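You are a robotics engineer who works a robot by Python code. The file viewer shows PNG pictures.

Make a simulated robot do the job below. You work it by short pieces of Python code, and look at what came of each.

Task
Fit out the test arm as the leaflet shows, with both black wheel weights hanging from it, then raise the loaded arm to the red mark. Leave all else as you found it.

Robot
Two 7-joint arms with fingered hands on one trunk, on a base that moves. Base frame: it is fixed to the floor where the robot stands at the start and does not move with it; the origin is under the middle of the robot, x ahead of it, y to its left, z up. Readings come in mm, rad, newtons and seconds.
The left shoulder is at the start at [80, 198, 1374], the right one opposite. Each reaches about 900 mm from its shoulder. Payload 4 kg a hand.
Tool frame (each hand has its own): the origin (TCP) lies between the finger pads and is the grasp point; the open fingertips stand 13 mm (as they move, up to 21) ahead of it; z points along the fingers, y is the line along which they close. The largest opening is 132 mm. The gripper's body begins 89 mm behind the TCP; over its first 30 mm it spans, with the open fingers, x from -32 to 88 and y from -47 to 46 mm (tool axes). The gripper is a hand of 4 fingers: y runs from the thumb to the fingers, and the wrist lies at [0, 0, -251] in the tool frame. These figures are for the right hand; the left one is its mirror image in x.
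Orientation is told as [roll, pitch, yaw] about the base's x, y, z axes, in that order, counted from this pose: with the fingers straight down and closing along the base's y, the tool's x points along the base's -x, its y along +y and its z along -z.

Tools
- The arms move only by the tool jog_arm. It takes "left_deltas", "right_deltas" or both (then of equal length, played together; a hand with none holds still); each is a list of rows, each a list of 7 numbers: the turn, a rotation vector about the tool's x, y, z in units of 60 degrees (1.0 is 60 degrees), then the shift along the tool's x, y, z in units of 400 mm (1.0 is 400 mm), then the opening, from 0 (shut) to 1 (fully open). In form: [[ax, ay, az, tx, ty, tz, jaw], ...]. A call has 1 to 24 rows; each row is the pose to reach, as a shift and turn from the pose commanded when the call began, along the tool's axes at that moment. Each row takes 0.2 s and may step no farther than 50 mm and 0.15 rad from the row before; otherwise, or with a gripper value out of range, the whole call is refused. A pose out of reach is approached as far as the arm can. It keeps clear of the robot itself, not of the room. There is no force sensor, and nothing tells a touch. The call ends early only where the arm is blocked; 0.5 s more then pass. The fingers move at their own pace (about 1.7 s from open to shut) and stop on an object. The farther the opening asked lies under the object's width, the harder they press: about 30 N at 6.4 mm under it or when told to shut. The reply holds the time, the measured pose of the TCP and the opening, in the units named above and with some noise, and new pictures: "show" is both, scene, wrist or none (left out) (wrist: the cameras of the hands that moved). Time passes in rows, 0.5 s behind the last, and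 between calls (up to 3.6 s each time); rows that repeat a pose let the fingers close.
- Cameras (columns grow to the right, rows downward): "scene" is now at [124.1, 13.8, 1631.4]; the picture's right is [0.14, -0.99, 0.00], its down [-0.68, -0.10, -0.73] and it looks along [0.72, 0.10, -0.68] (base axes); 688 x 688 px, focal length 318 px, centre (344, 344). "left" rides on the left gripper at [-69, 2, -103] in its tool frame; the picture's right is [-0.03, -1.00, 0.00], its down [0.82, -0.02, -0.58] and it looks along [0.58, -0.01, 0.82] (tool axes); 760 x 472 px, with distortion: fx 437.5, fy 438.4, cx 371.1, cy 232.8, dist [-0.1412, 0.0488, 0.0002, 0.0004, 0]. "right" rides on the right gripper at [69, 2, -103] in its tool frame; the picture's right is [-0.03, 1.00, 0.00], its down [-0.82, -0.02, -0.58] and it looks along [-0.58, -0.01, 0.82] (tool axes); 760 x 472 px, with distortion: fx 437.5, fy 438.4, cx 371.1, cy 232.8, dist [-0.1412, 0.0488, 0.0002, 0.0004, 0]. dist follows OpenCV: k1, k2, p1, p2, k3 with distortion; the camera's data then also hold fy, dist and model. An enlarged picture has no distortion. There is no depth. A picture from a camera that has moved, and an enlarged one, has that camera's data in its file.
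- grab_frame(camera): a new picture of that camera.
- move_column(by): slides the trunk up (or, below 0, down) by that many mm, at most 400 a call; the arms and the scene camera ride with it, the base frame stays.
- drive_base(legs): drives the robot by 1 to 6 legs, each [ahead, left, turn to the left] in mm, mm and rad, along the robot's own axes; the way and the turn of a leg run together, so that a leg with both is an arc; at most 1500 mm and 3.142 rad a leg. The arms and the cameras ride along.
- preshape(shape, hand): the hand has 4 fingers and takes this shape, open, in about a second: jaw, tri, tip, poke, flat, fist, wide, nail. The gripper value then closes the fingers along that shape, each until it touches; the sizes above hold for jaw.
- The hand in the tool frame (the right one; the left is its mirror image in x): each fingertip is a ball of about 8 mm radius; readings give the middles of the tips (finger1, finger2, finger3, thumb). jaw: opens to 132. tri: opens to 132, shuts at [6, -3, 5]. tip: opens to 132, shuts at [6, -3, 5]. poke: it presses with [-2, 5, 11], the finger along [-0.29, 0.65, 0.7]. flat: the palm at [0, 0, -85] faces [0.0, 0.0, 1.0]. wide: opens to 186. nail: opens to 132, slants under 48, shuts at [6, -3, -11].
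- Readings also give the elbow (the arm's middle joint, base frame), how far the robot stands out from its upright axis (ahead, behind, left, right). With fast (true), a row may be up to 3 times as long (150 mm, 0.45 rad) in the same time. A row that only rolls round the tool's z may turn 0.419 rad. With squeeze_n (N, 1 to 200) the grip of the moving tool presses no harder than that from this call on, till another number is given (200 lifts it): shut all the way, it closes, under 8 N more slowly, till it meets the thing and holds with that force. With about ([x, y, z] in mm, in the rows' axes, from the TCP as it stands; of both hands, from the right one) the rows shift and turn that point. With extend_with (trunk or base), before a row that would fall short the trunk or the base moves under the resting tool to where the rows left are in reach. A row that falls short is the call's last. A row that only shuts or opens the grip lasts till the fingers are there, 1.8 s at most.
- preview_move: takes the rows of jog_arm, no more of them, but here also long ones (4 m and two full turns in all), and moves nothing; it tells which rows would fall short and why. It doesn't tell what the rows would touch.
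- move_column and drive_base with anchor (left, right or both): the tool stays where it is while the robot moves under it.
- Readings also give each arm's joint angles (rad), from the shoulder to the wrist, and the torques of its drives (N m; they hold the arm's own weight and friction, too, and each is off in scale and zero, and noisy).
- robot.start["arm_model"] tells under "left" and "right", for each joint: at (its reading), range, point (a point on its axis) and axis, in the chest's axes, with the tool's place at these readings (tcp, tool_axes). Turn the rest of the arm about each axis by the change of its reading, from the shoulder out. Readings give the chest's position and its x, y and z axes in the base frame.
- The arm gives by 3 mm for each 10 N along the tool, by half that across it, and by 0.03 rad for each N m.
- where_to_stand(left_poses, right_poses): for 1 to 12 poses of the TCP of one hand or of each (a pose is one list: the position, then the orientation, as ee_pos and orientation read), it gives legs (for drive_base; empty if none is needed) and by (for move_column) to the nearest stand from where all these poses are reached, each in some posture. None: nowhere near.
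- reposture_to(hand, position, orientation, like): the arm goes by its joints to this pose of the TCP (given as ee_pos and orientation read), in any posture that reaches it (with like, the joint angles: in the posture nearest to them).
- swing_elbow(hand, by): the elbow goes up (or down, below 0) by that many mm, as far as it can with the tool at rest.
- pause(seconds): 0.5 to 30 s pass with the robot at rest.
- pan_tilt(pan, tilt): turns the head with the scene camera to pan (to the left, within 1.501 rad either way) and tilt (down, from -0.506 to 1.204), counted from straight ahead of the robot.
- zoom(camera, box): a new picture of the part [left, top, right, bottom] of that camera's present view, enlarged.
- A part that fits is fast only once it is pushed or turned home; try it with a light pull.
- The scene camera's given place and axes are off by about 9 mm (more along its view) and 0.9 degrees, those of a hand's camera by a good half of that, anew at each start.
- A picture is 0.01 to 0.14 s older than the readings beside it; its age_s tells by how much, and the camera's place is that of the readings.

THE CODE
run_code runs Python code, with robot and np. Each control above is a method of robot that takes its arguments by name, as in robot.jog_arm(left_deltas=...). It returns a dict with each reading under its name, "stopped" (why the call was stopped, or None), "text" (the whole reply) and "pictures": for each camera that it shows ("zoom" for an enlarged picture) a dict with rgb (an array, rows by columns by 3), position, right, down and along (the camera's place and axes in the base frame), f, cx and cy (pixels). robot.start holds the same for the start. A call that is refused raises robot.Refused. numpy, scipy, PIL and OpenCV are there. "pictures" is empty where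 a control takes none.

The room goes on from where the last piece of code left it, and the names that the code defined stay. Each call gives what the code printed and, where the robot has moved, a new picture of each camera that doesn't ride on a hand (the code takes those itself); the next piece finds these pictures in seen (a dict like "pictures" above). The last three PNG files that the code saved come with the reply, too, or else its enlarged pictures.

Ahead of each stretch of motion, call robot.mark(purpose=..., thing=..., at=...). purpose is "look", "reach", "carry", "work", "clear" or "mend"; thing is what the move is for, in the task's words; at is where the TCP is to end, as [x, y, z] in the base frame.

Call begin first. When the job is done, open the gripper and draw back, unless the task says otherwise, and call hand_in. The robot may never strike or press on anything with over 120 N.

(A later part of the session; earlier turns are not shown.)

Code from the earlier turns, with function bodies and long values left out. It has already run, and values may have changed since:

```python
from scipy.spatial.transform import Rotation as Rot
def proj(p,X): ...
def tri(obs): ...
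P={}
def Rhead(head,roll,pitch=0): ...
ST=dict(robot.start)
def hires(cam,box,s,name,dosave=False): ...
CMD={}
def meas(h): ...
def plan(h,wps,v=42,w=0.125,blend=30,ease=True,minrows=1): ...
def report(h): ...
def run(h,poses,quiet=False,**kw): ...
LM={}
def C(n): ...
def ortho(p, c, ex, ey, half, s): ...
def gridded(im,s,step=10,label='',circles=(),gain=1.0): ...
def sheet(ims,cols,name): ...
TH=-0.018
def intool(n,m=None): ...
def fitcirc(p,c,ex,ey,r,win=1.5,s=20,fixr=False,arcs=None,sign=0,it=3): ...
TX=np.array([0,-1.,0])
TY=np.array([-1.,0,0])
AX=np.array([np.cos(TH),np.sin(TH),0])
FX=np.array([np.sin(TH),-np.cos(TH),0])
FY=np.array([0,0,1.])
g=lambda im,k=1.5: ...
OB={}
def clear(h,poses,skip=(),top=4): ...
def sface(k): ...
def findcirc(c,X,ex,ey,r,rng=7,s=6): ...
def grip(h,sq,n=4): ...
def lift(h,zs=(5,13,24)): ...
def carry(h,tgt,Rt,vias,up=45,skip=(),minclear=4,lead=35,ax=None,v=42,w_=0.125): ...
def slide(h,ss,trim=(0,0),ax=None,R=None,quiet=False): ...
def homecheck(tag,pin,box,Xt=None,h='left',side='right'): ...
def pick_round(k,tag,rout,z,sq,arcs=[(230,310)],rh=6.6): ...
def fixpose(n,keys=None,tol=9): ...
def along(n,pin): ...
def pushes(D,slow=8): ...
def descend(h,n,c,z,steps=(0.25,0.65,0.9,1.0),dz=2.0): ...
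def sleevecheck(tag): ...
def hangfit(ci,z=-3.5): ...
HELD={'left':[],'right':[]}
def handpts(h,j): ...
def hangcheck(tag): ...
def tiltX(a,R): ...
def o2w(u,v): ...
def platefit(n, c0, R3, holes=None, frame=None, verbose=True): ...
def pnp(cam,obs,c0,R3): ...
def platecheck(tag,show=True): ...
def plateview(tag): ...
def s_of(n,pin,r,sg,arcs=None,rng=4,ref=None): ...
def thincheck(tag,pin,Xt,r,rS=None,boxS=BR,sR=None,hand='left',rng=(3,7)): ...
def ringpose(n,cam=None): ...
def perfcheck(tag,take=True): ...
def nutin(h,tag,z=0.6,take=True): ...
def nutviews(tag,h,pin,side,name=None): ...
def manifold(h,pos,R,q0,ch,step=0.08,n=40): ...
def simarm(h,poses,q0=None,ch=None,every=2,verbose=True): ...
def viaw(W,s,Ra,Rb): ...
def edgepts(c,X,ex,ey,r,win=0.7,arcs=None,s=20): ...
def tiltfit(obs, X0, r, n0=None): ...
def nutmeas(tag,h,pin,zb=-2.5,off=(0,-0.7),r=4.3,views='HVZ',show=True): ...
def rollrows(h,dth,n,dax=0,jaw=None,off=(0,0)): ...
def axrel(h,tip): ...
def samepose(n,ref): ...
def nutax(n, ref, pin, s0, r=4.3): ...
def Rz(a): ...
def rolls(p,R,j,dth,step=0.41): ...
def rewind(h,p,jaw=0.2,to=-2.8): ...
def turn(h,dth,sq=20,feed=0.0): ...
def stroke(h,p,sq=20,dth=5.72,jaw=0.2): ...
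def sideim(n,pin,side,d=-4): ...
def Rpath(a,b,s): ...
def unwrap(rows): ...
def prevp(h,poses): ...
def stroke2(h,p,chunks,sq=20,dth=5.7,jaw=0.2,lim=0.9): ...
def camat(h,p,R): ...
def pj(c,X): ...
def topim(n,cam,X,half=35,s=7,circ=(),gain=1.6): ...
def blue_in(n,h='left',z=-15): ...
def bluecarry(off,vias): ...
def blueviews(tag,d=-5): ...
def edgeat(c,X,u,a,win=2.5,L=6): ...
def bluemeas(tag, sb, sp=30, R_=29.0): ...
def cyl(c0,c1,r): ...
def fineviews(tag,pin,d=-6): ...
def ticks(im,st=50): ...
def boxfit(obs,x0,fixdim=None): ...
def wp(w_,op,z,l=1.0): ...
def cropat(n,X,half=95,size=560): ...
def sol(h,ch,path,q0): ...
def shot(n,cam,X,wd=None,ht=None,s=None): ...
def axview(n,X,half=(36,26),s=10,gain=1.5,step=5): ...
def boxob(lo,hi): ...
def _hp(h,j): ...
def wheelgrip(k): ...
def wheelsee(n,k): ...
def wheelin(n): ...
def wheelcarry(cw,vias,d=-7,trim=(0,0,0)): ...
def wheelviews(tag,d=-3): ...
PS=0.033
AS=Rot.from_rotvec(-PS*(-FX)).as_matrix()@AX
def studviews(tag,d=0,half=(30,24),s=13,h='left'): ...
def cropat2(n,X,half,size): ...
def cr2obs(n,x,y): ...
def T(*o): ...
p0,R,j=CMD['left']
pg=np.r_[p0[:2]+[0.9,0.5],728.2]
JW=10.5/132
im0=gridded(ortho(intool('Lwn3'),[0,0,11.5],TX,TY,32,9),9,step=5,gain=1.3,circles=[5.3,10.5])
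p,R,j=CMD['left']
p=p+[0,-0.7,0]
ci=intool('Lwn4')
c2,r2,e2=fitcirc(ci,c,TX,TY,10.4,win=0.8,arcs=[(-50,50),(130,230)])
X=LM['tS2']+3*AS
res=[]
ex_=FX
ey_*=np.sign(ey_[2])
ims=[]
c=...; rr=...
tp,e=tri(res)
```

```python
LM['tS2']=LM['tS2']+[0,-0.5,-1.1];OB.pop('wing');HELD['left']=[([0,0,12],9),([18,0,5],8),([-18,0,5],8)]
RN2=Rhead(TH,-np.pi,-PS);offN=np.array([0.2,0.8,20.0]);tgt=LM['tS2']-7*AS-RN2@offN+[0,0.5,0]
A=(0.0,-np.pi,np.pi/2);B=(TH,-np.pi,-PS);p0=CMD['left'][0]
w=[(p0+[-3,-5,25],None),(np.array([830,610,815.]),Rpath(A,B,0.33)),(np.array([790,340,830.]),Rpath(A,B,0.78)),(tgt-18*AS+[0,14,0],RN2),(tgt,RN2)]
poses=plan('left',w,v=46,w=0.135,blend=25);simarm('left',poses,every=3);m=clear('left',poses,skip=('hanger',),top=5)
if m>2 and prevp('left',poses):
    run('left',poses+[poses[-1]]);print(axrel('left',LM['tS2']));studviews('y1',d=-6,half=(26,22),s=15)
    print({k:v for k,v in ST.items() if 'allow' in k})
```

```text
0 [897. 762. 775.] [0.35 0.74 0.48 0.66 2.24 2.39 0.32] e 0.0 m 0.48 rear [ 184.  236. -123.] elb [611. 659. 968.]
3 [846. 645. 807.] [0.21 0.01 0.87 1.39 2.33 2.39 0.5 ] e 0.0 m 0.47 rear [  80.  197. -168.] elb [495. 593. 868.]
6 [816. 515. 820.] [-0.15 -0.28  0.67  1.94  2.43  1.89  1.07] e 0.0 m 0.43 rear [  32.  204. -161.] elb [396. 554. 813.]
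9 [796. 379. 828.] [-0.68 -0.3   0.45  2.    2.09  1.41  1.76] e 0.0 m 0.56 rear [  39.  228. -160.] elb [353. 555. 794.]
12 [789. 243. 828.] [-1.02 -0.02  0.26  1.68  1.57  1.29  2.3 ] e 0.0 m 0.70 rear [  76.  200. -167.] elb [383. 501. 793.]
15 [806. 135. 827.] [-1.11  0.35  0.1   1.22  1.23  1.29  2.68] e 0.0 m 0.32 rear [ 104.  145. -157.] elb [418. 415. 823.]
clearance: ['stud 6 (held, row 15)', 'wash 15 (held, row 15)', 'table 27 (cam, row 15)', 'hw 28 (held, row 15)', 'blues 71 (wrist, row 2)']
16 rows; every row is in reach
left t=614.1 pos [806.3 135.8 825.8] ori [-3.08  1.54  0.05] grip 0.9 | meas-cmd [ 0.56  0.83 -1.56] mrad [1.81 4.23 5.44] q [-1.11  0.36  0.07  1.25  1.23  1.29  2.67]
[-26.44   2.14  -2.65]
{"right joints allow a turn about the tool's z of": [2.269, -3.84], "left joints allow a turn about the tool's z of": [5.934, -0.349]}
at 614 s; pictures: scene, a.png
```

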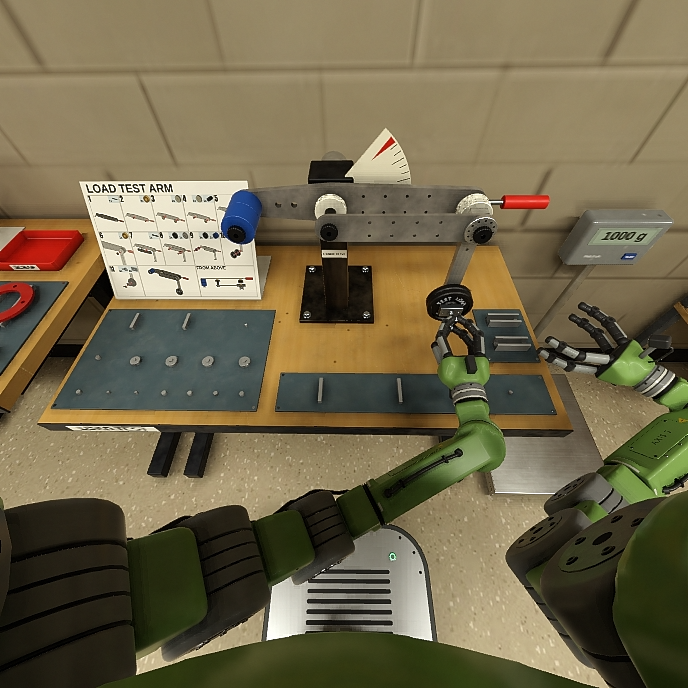

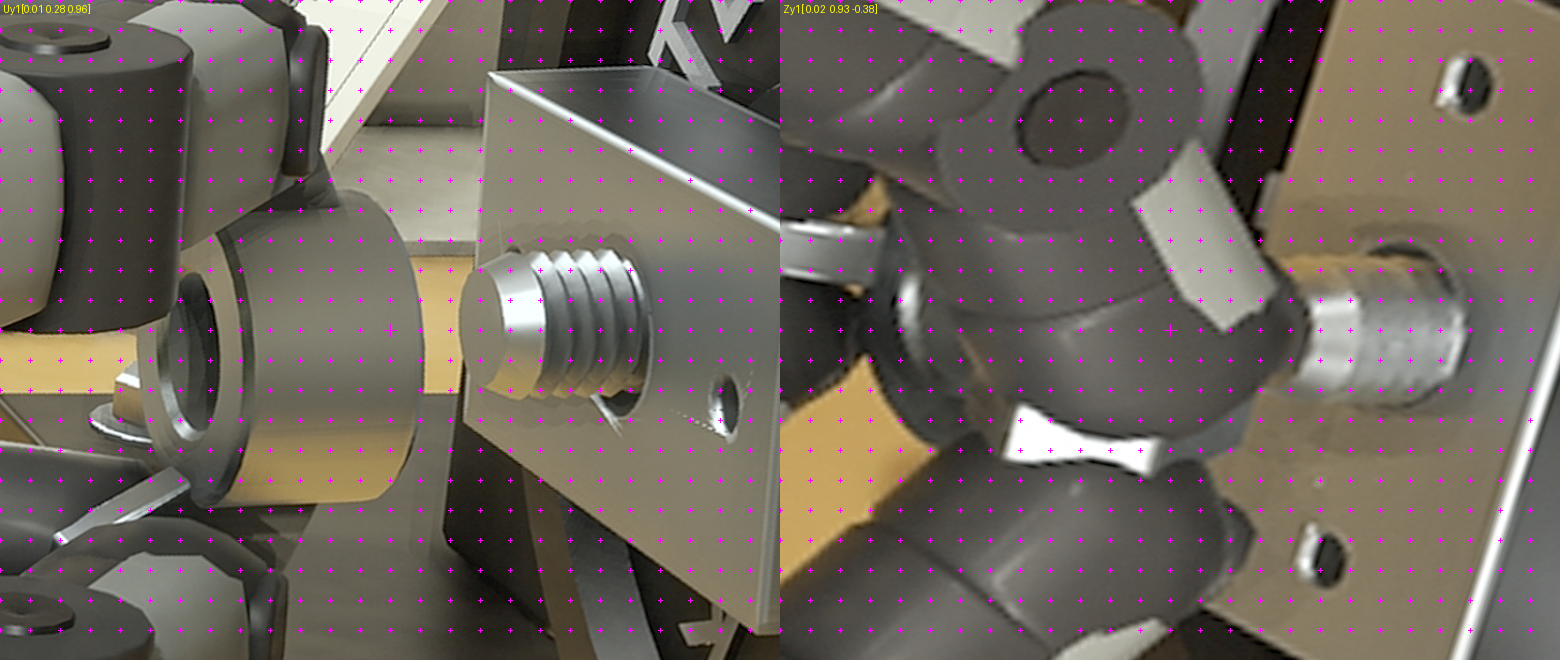

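```python
slide('left',[1.5,4],trim=(-1.3,1.3),ax=AS);print(axrel('left',LM['tS2']));studviews('y2',d=-4,half=(26,22),s=15)
```

```text
left t=614.8 pos [810.7 134.2 829.6] ori [-3.09  1.54  0.04] grip 0.9 | meas-cmd [0.96 0.6  0.8 ] mrad [1.51 5.22 6.43] q [-1.1   0.37  0.07  1.24  1.24  1.29  2.67]
[-22.01   0.62   1.15]
at 615 s; pictures: scene, a.png
```

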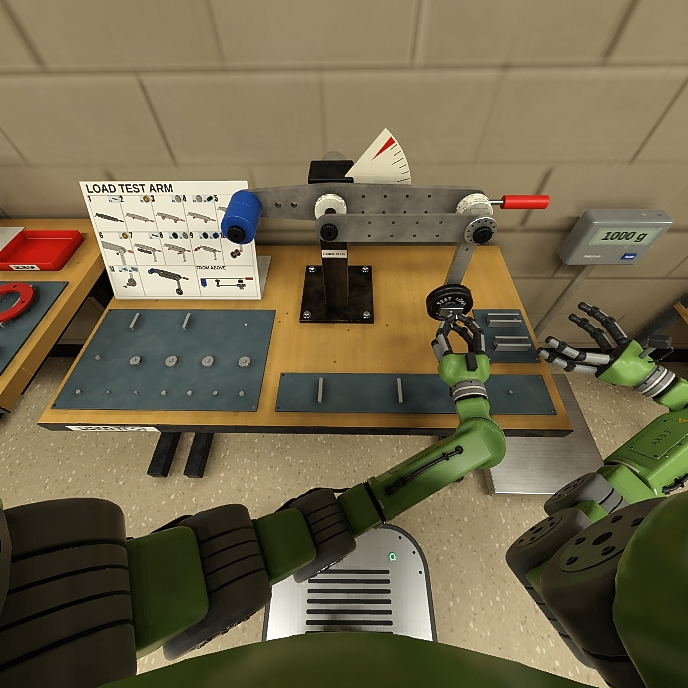

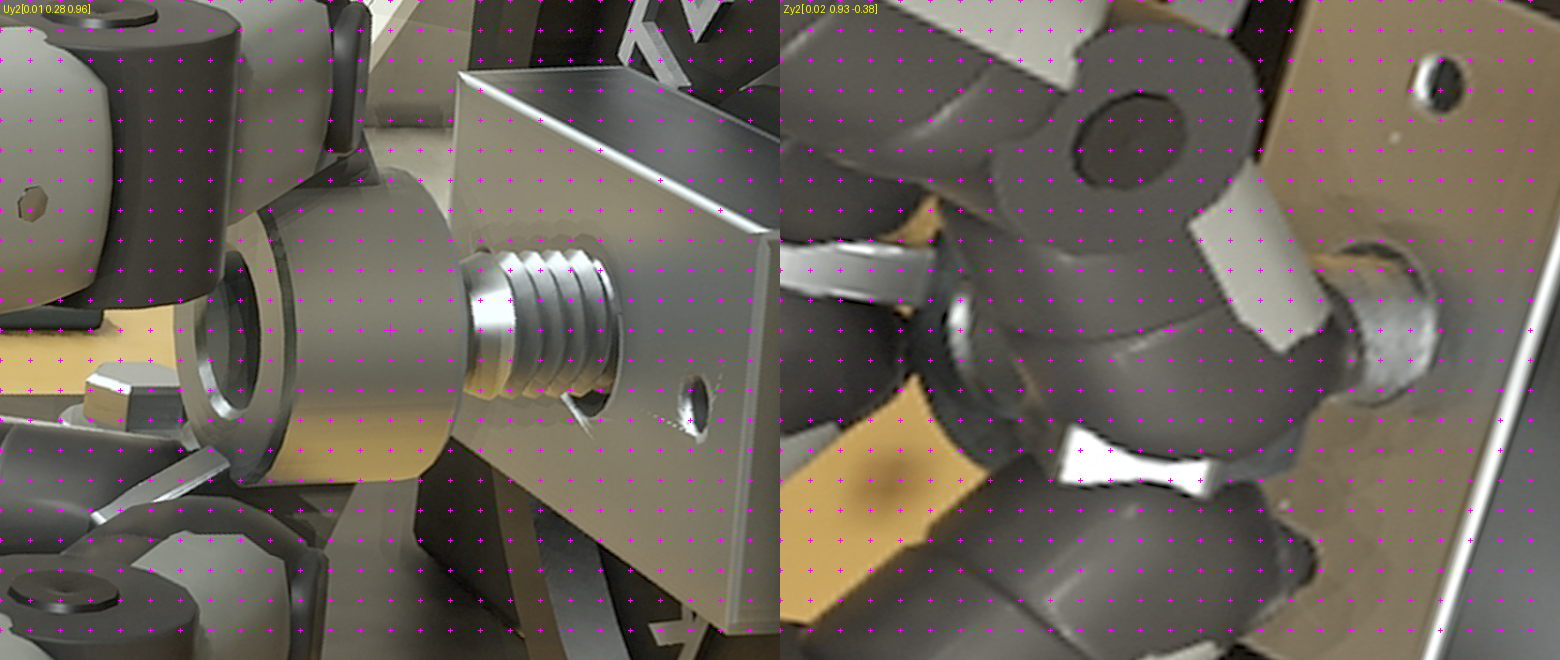

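```python
slide('left',[1.5,4.5,8,11,12],trim=(-0.6,-0.3),ax=AS);print(axrel('left',LM['tS2']),ST['left_joint torques']);studviews('y3',d=3,half=(26,22),s=15)
```

```text
left t=616.2 pos [817.9 131.9 828.3] ori [-3.04  1.54  0.09] grip 1.1 | meas-cmd [-3.83 -0.89 -0.59] mrad [3.28 1.32 2.46] q [-1.09  0.39  0.07  1.21  1.24  1.26  2.69]
[-14.77  -1.55  -0.15] [5.41, 20.96, 12.14, 4.93, -1.61, -0.75, 0.04]
at 616 s; pictures: scene, a.png
```

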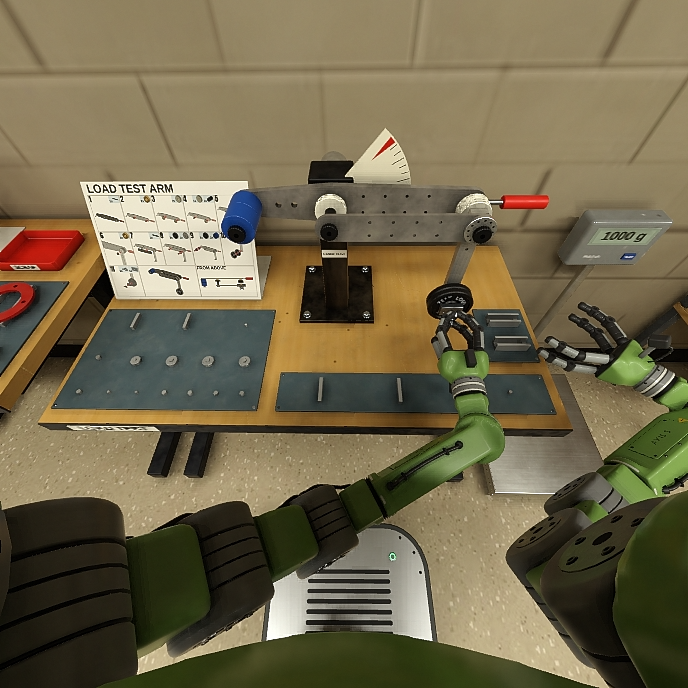

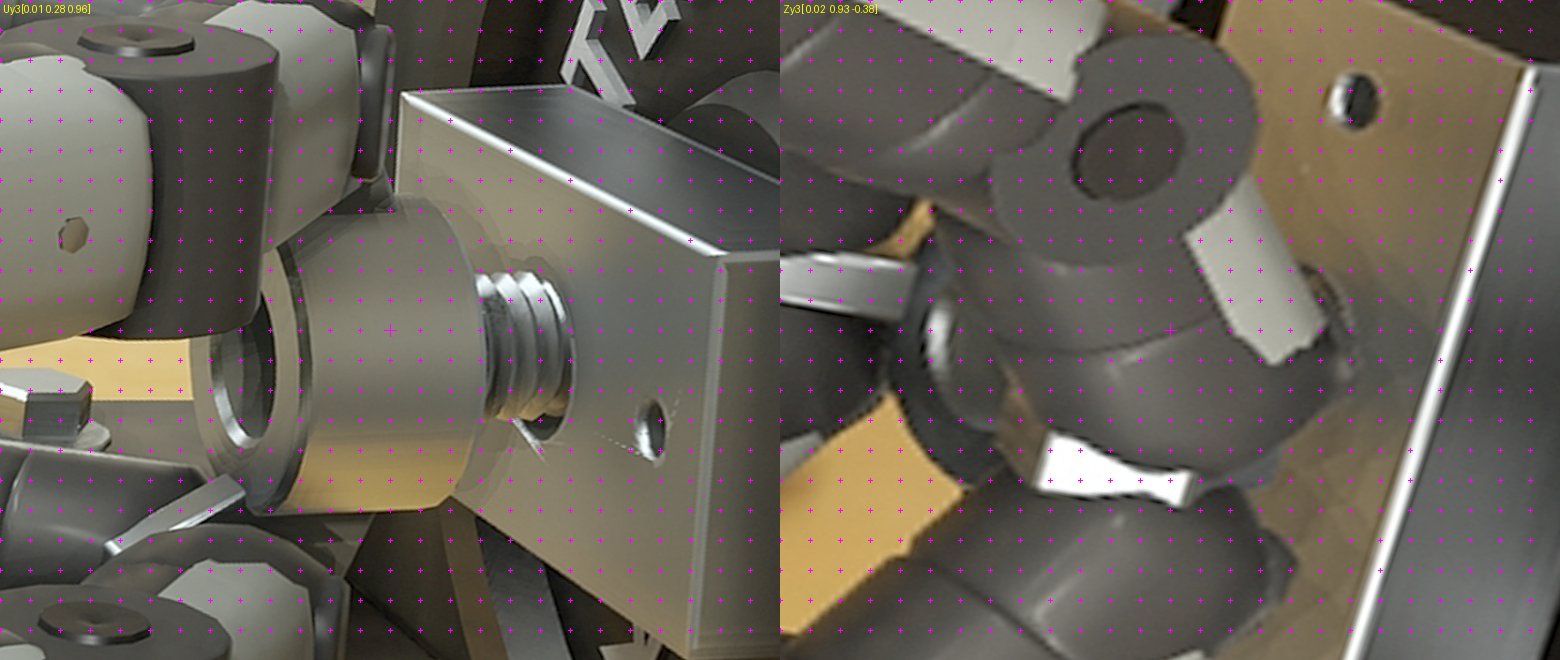

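```python
robot.mark(purpose='work',thing='wing nut',at=[float(x) for x in meas('left')[0]])
p,R,_=CMD['left'];run('left',rolls(p,R,0.0,5.8));a1=axrel('left',LM['tS2']);print(a1,ST['left_joint torques'])
def uview(n,d=4):
    X=LM['tS2']+d*AS;shot(n,'right',X,126,100);return axview(n,X,(22,22),12,step=2)
ims=[uview('Uy4')]
if not ST['stopped']:
    d=a1[0]-(CMD['left'][0]-LM['tS2'])@AX
    slide('left',[d-1,d-5,d-5],ax=AS);print(axrel('left',LM['tS2']),ST['left_joint torques']);ims.append(uview('Uy5'))
sheet(ims,2,'a.png')
```

```text
left t=619.6 pos [819.7 133.4 827.1] ori [ 1.64  1.09 -1.52] grip 2.1 | meas-cmd [-2.03  0.61 -1.79] mrad [-0.65  1.71  6.3 ] q [-1.08  0.13  0.75  0.66  1.16  1.26 -2.95]
[-13.    -0.02  -1.35] [3.79, 21.37, 14.19, 5.44, -2.2, -0.65, 0.05]
left t=620.4 pos [816.8 134.5 829. ] ori [ 1.64  1.09 -1.52] grip 2.1 | meas-cmd [2.11 1.59 0.34] mrad [-0.65  1.71  6.3 ] q [-1.09  0.12  0.76  0.66  1.16  1.27 -2.96]
[-15.92   1.03   0.55] [0.29, 18.52, 12.96, 4.48, -1.66, -0.51, 0.01]
at 620 s; pictures: scene, a.png
```

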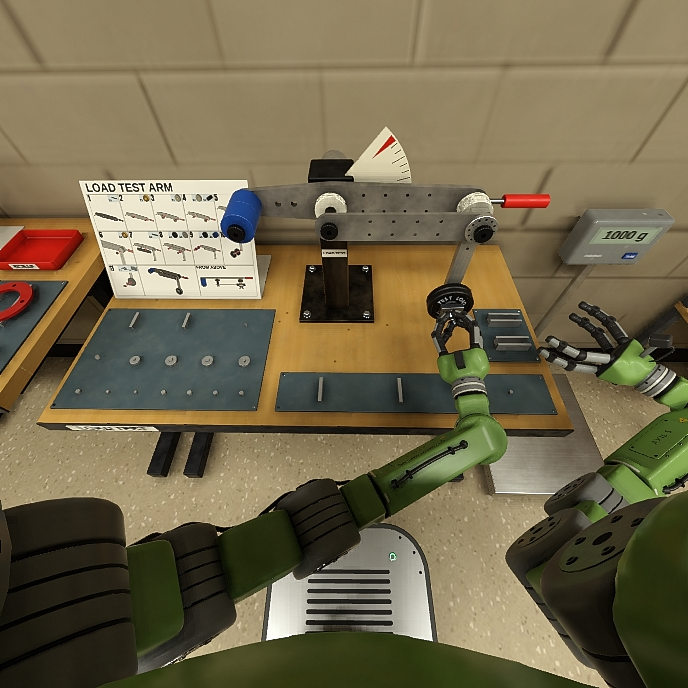

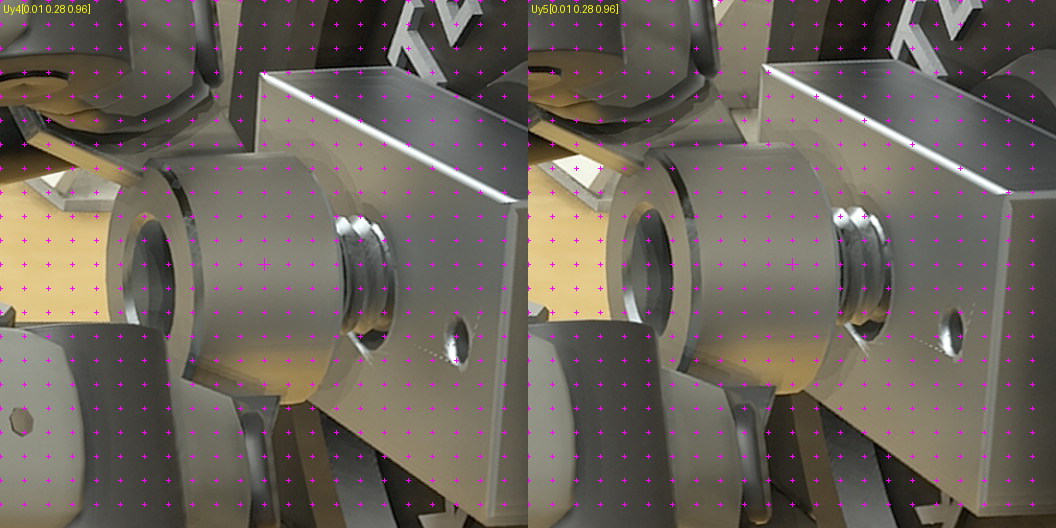

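```python
HELD['left']=[]
pS=LM['tS2']+np.array([-0.5,0.6])@np.stack([-FX,FY]);ims=[]
def wstroke(d,chunks,back=6.05,lim=0.5,sq=20):
    p0,R,_=CMD['left'];p=pS+d*AS
    run('left',([(p,R,0.0)] if np.linalg.norm(p-p0)>1.8 else [])+[(p,R,0.4),(p,R,0.4)]+rolls(p,R,0.4,-back),quiet=True)
    if ST['stopped']: return True
    print(' rewound q7 %.2f'%ST['left_joint angles'][6],axrel('left',LM['tS2']))
    for i,a in enumerate(chunks):
        p,R,_=CMD['left'];run('left',([(p,R,0.0)]*2 if i==0 else [])+rolls(p,R,0.0,a),quiet=True,squeeze_n=sq)
        tq=ST['left_joint torques'][6];lag=Rot.from_matrix(CMD['left'][1].T@meas('left')[1]).as_rotvec()[2]
        print('  turned %.1f torque %.2f lag %.3f q7 %.2f'%(a,tq,lag,ST['left_joint angles'][6]),axrel('left',LM['tS2']),[f[1] for f in ST['left_fingertips']])
        if abs(tq)>lim or ST['stopped']: return True
    return False
done=wstroke(-15.0,(6.0,));ims.append(uview('Uy6'));sheet(ims,2,'a.png')
```

```text
rewound q7 2.94 [-12.3   -0.21   1.65]
  turned 6.0 torque -0.01 lag 0.006 q7 -2.92 [-11.8   -0.     1.75] [12.4, 3.7, -11.7, -2.8]
at 633 s; pictures: scene, a.png
```

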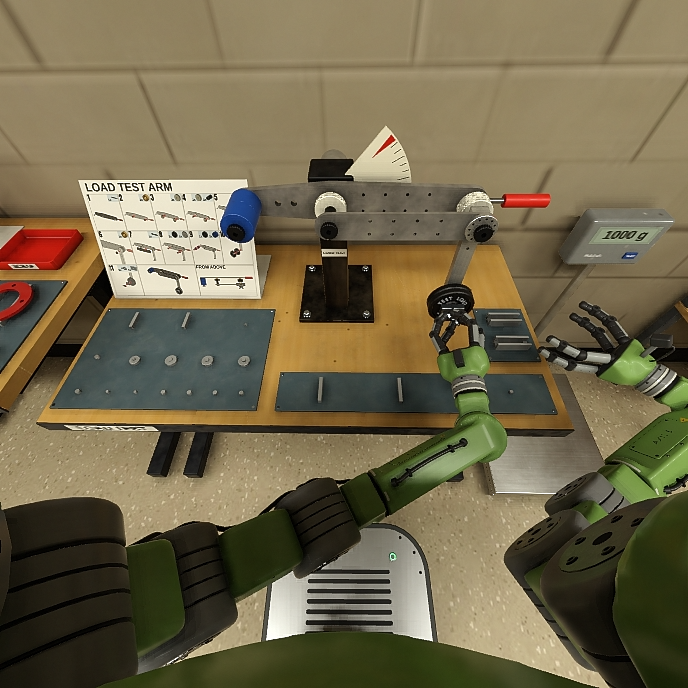

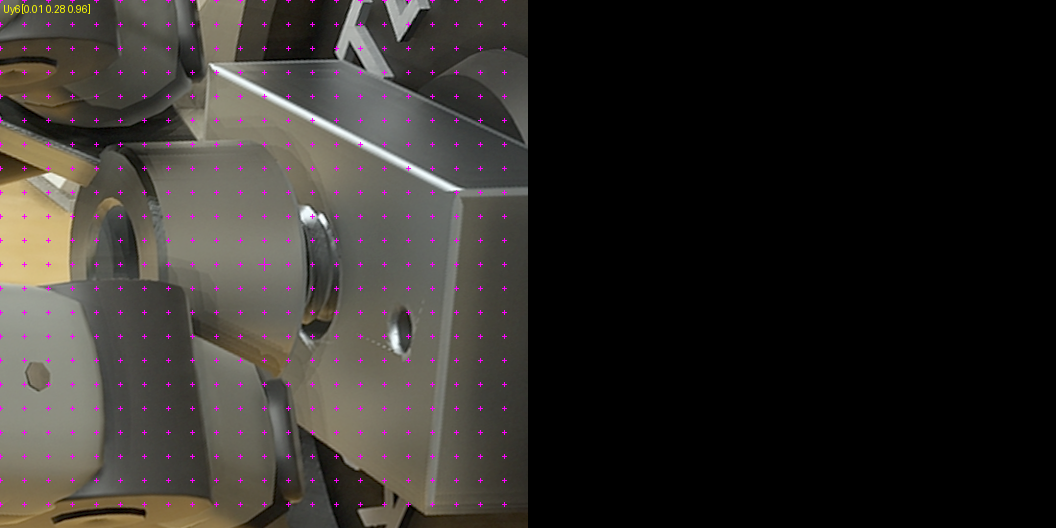

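```python
ims=[]
for k,d in enumerate((-15.5,-14.2)):
    done=wstroke(d,(6.0,),back=6.0);ims.append(uview('Uz%d'%k))
    if done: break
sheet(ims,2,'a.png')
```

```text
rewound q7 2.93 [-13.8   -0.24   1.15]
  turned 6.0 torque -0.02 lag 0.003 q7 -2.91 [-14.2   -0.34   1.05] [13.8, 1.6, -14.1, -1.4]
 rewound q7 2.93 [-13.13   1.78   0.25]
  turned 6.0 torque 0.00 lag 0.000 q7 -2.87 [-14.12   0.86   1.25] [8.4, 3.4, -6.7, -1.8]
at 654 s; pictures: scene, a.png
```

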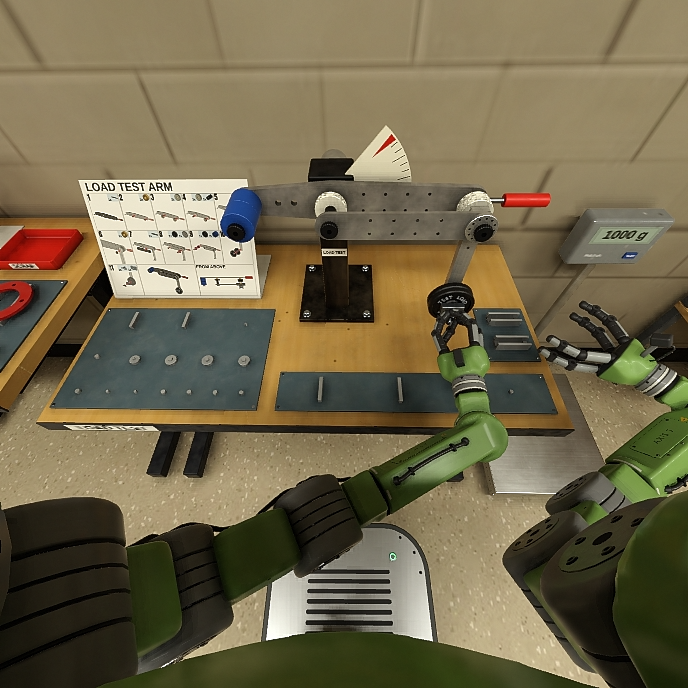

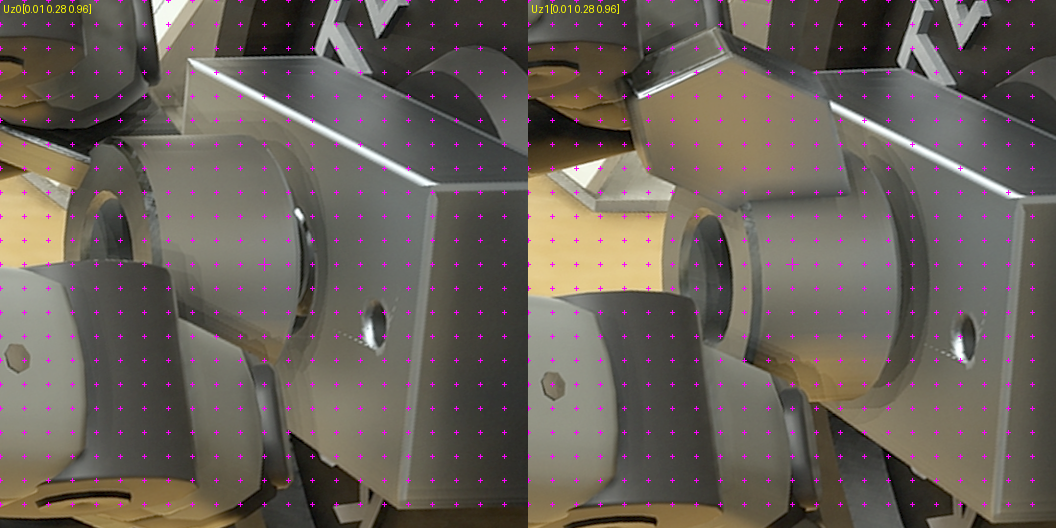

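```python
p,R,_=CMD['left'];run('left',[(p,R,0.4),(p,R,0.4)],quiet=True)
def wingpic(n):
    hires('left',[190,90,570,354],2,n);ci=intool(n)
    c=findcirc(ci,[0,0,8],TX,TY,5.4,8);c,rr,e=fitcirc(ci,c,TX,TY,5.4,win=0.8);c2,r2,e2=fitcirc(ci,c,TX,TY,10.3,win=1.0);print('hub',c,'r %.2f'%rr,c2,'r %.2f'%r2)
    o=ci['position'];cw_=c.copy();cw_[2]-=7   # wing tops stand about 7 mm nearer
    return c,gridded(ortho(ci,cw_,TX,TY,32,9),9,step=5,gain=1.3,circles=[14,22])
c,im=wingpic('Lwn6');sheet([g(P['Lwn6']['rgb'],1.2),im],2,'a.png');print(axrel('left',LM['tS2']))
```

```text
hub [-0.65 -0.26  8.  ] r 5.89 [-0.6  -0.36  8.  ] r 9.85
[-13.81   0.66   0.75]
at 655 s; pictures: scene, a.png
```

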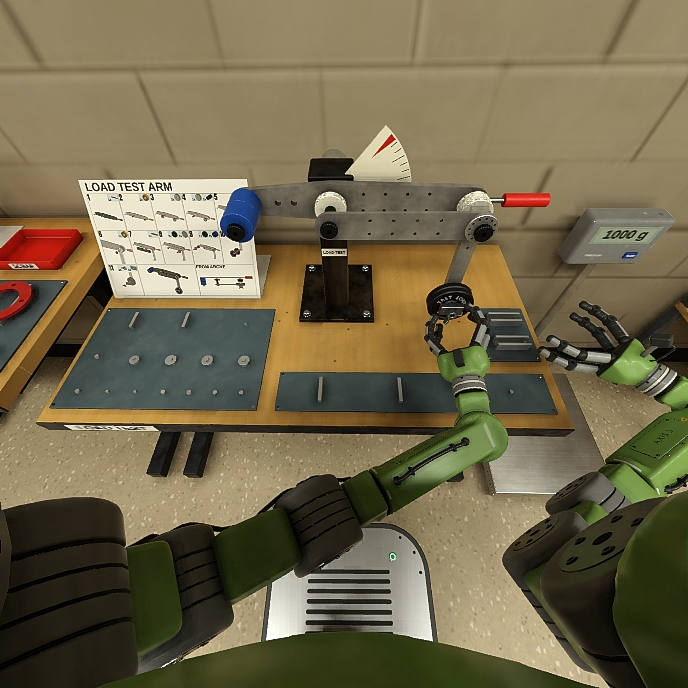

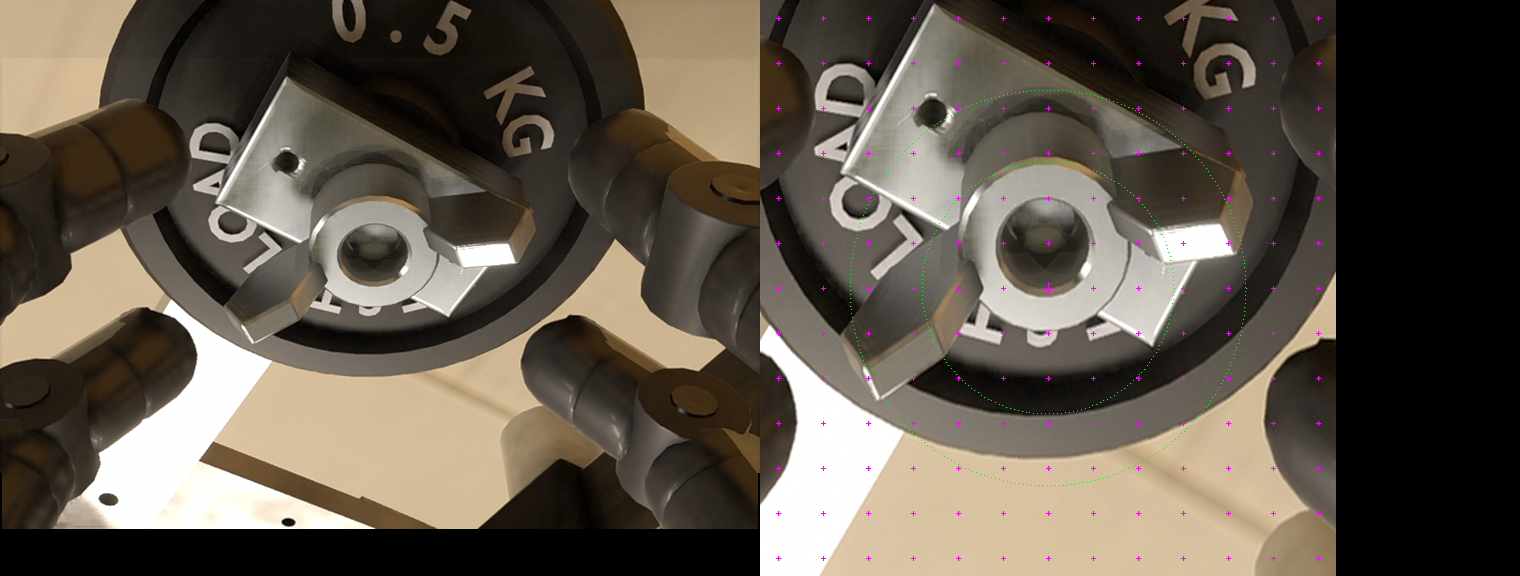

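```python
p0,R,_=CMD['left'];p=pS-13.6*AS
run('left',[(p,R,0.4)]+rolls(p,R,0.4,-5.08),quiet=True);print(ST['left_joint angles'][6],axrel('left',LM['tS2']))
c,im=wingpic('Lwn7')
def wturn(chunks,lim=0.5,sq=20,close=True):
    for i,a in enumerate(chunks):
        p,R,_=CMD['left'];run('left',([(p,R,0.0)]*2 if i==0 and close else [])+rolls(p,R,0.0,a),quiet=True,squeeze_n=sq)
        tq=ST['left_joint torques'][6];lag=Rot.from_matrix(CMD['left'][1].T@meas('left')[1]).as_rotvec()[2]
        print('  turned %.1f torque %.2f lag %.3f q7 %.2f'%(a,tq,lag,ST['left_joint angles'][6]),axrel('left',LM['tS2']),[f[1] for f in ST['left_fingertips']])
        if abs(tq)>lim or ST['stopped']: return True
    return False
done=wturn((5.1,));sheet([im,uview('Uz2')],2,'a.png')
```

```text
2.03 [-13.11   0.68  -0.65]
hub [-0.89  0.6   8.  ] r 5.59 [-0.69  0.9   8.  ] r 9.85
  turned 5.1 torque 0.07 lag 0.001 q7 -2.88 [-12.29  -0.81   0.15] [8.8, 7.8, -6.5, -5.5]
at 664 s; pictures: scene, a.png
```

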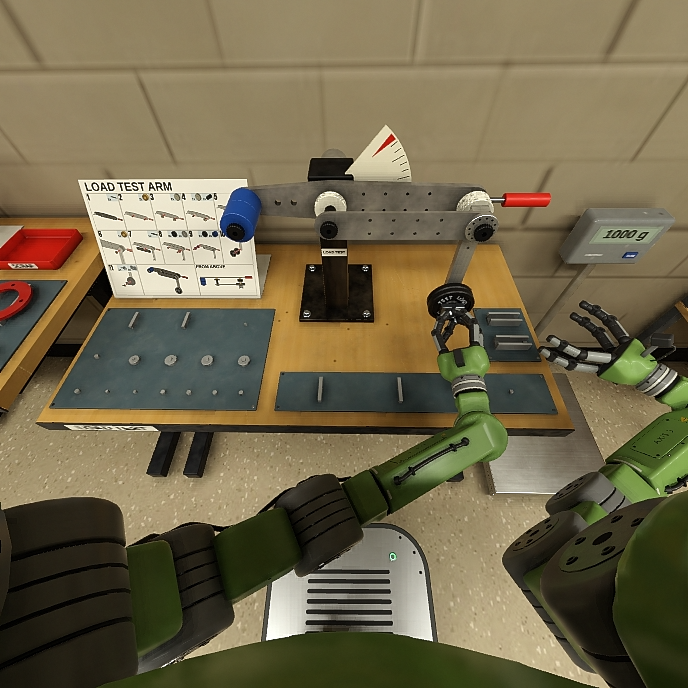

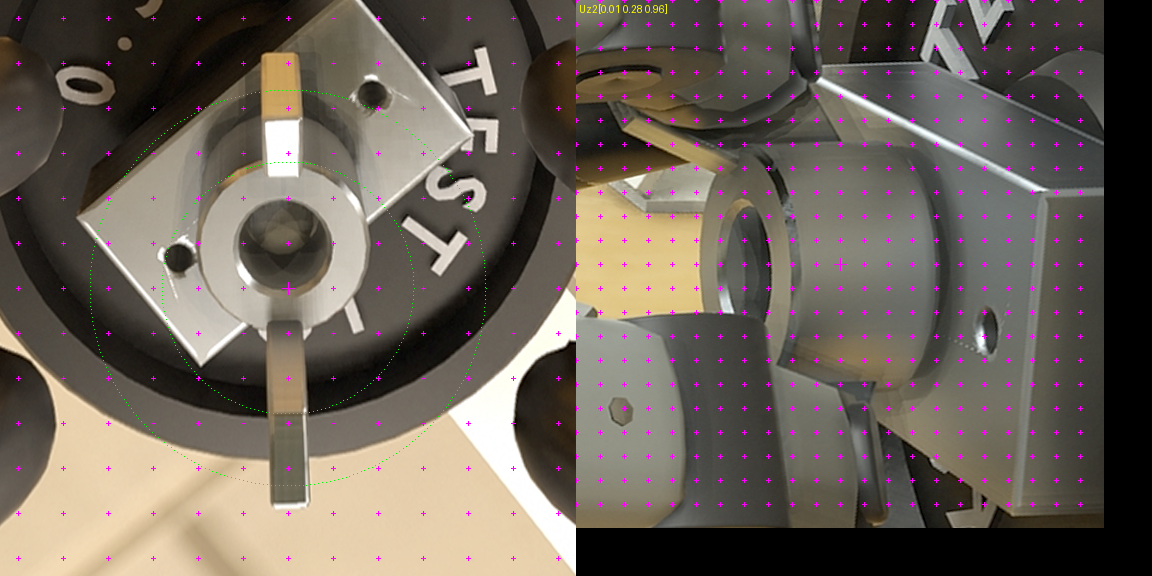

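```python
p0,R,_=CMD['left'];p=pS-12.6*AS
run('left',[(p,R,0.4),(p,R,0.4)]+rolls(p,R,0.4,-6.05),quiet=True);print(ST['left_joint angles'][6],axrel('left',LM['tS2']))
c,im=wingpic('Lwn8')
done=wturn((2.0,0.8,0.8,0.8,0.8,0.8),lim=0.33,sq=26);sheet([im,uview('Uz3')],2,'a.png')
```

```text
2.971 [-12.3   -0.01   0.95]
hub [-1.63  1.31  8.  ] r 5.64 [-1.66  0.97  8.  ] r 9.87
  turned 2.0 torque -0.02 lag 0.001 q7 1.00 [-11.5    0.2    0.45] [13.0, 1.2, -12.5, -2.0]
  turned 0.8 torque 0.00 lag -0.001 q7 0.22 [-11.31   0.51  -1.55] [12.9, 2.1, -12.5, -2.0]
  turned 0.8 torque -0.01 lag 0.003 q7 -0.56 [-11.9   -0.1   -2.65] [12.9, 1.4, -12.5, -2.0]
  turned 0.8 torque -0.03 lag 0.002 q7 -1.34 [-11.02   1.11   0.35] [12.6, 1.4, -12.5, -1.7]
  turned 0.8 torque -0.37 lag -0.007 q7 -2.09 [-13.4    0.07   0.75] [12.5, -0.1, -13.7, -1.7]
at 677 s; pictures: scene, a.png
```

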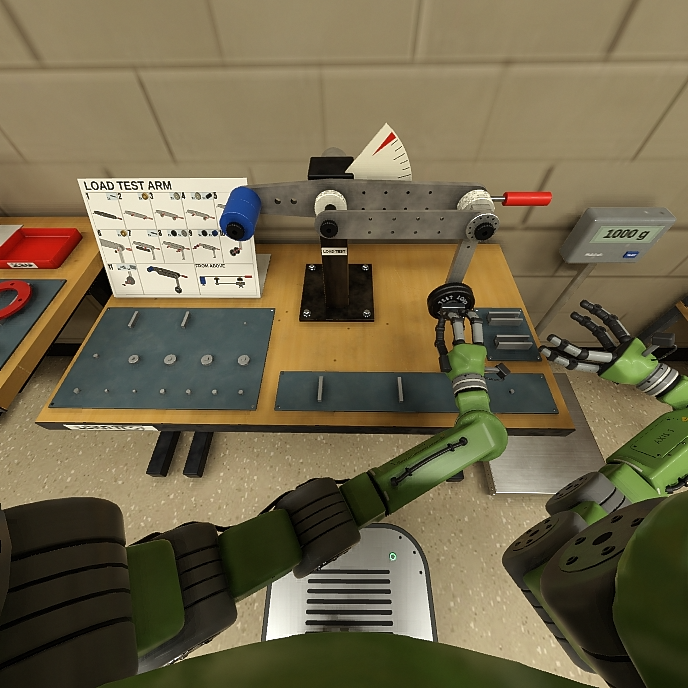

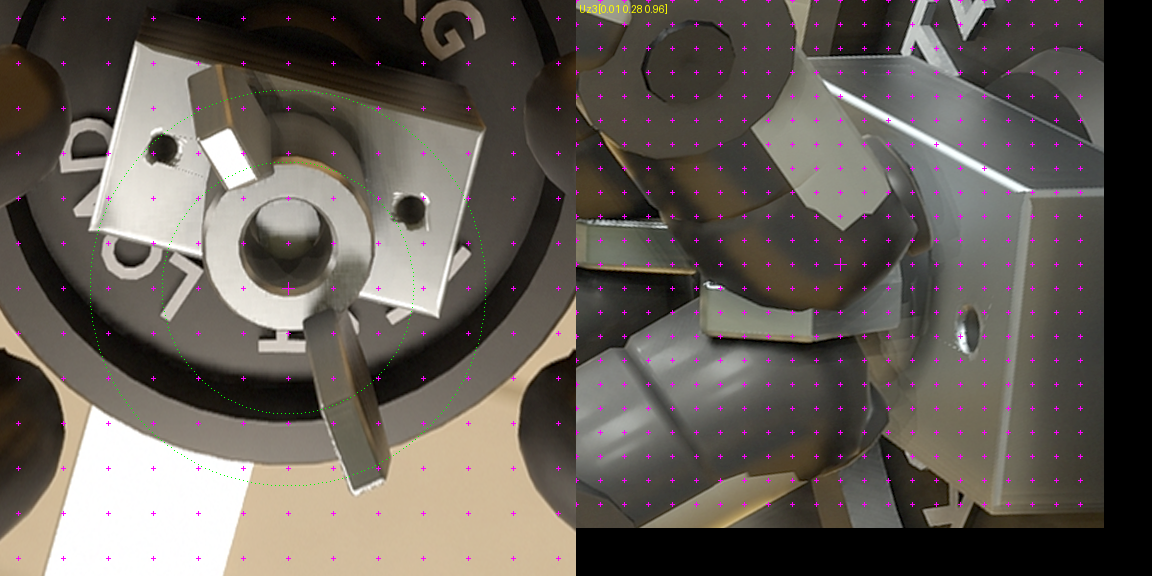

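```python
for k in range(3):
    p,R,_=CMD['left'];run('left',[(p,R@Rz(0.09),0.0)],quiet=True)
    tq=ST['left_joint torques'][6];ys=[f[1] for f in ST['left_fingertips']];print(tq,ys,axrel('left',LM['tS2']))
    if abs(tq)>0.7 or ys[0]>15.5: break
hires('left',[190,90,570,354],2,'Lwn9');sheet([g(P['Lwn9']['rgb'],1.2),uview('Uz4')],2,'a.png')
```

```text
-0.4 [12.5, -0.1, -15.1, -1.7] [-13.61   0.37   0.85]
-0.56 [12.5, -0.1, -15.1, -1.0] [-13.41   0.47   0.85]
-0.54 [12.5, -1.5, -15.1, -1.0] [-13.1    0.18   1.15]
at 679 s; pictures: scene, a.png
```

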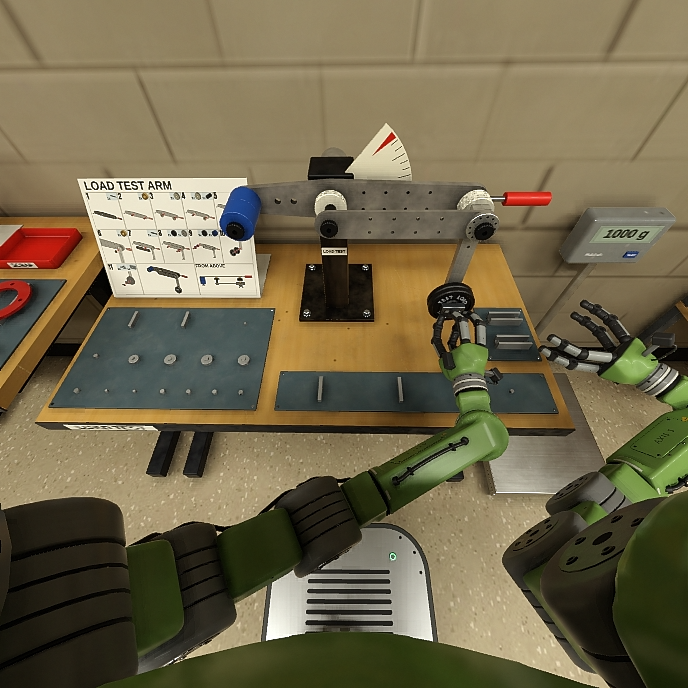

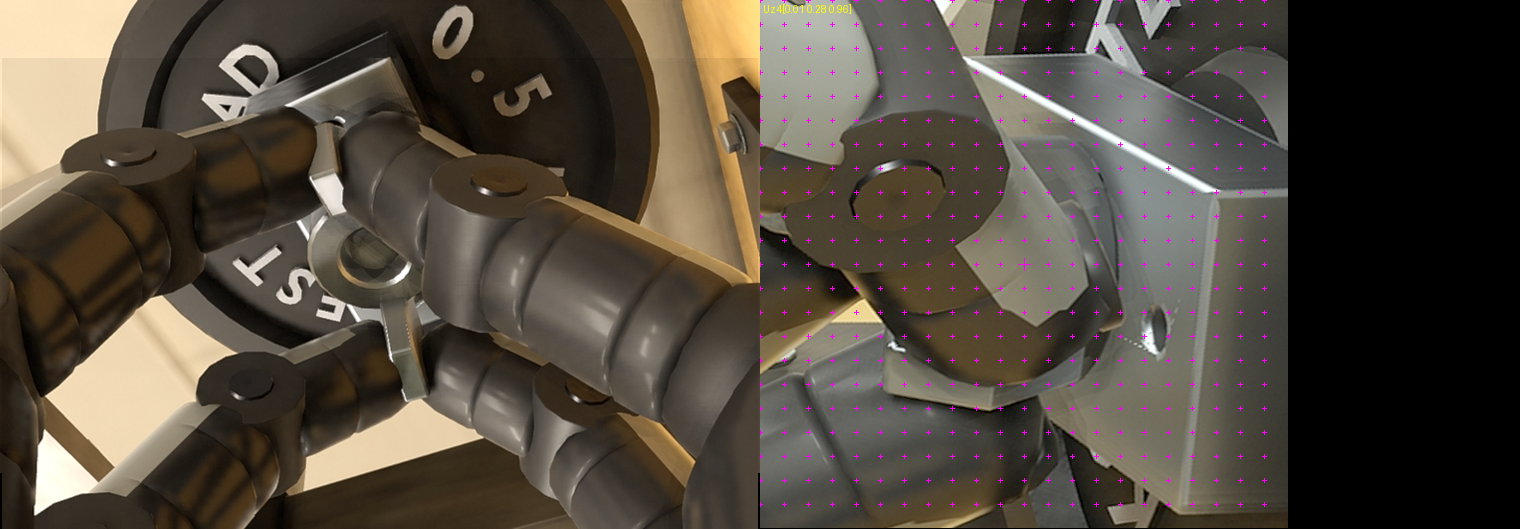

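```python
ims=[]
for k in range(4):
    p,R,_=CMD['left'];run('left',[(p,R@Rz(0.13),0.0)],quiet=True)
    tq=ST['left_joint torques'][6];ys=[f[1] for f in ST['left_fingertips']];print(tq,ys,'wing lag %.2f'%np.arctan((ys[0]+ys[3]-ys[1]-ys[2])/2/36),axrel('left',LM['tS2']),ST['left_joint angles'][6])
    ims.append(uview('Uz5%d'%k))
    if abs(tq)>0.85 or ys[0]>15.5 or ST['stopped']: break
sheet([i[:,50:450] for i in ims],4,'a.png')
```

```text
-0.65 [14.1, -1.5, -16.0, -1.0] wing lag 0.40 [-10.92   1.22   1.45] -2.454
-0.75 [14.1, -1.9, -15.1, -1.0] wing lag 0.40 [-11.12   1.31   1.75] -2.567
-0.89 [14.6, -2.4, -16.7, -1.2] wing lag 0.42 [-10.83   1.42   2.45] -2.681
at 681 s; pictures: scene, a.png
```

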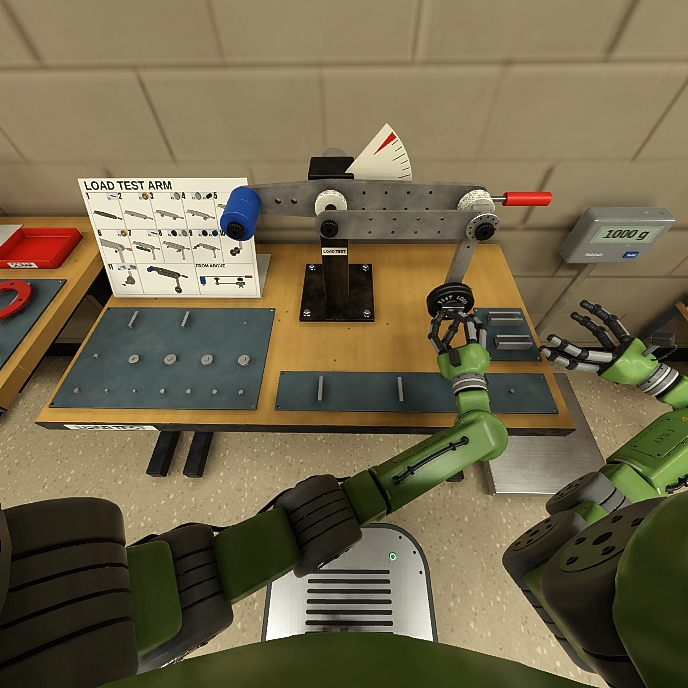

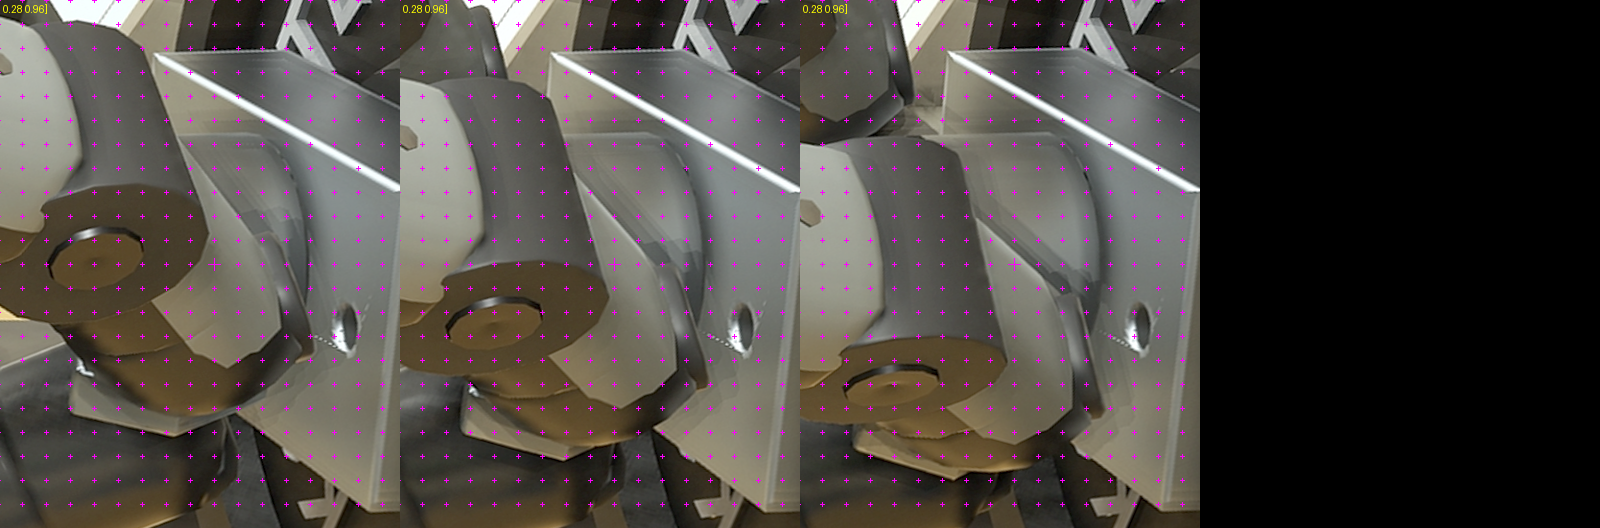

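```python
c0,im0=wingpic('Lwn10')
p,R,_=CMD['left'];robot.mark(purpose='clear',thing='wing nut',at=[float(x) for x in p-45*AS])
run('left',[(p,R,0.4),(p,R,0.4)],quiet=True)
c,im=wingpic('Lwn11');sheet([im0,im,uview('Uz6')],3,'a.png')
```

```text
hub [-0.39 -0.5   8.  ] r 5.91 [-0.69 -0.59  8.  ] r 10.09
hub [0.12 0.68 8.  ] r 5.63 [-0.35  0.1   8.  ] r 10.30
at 684 s; pictures: scene, a.png
```

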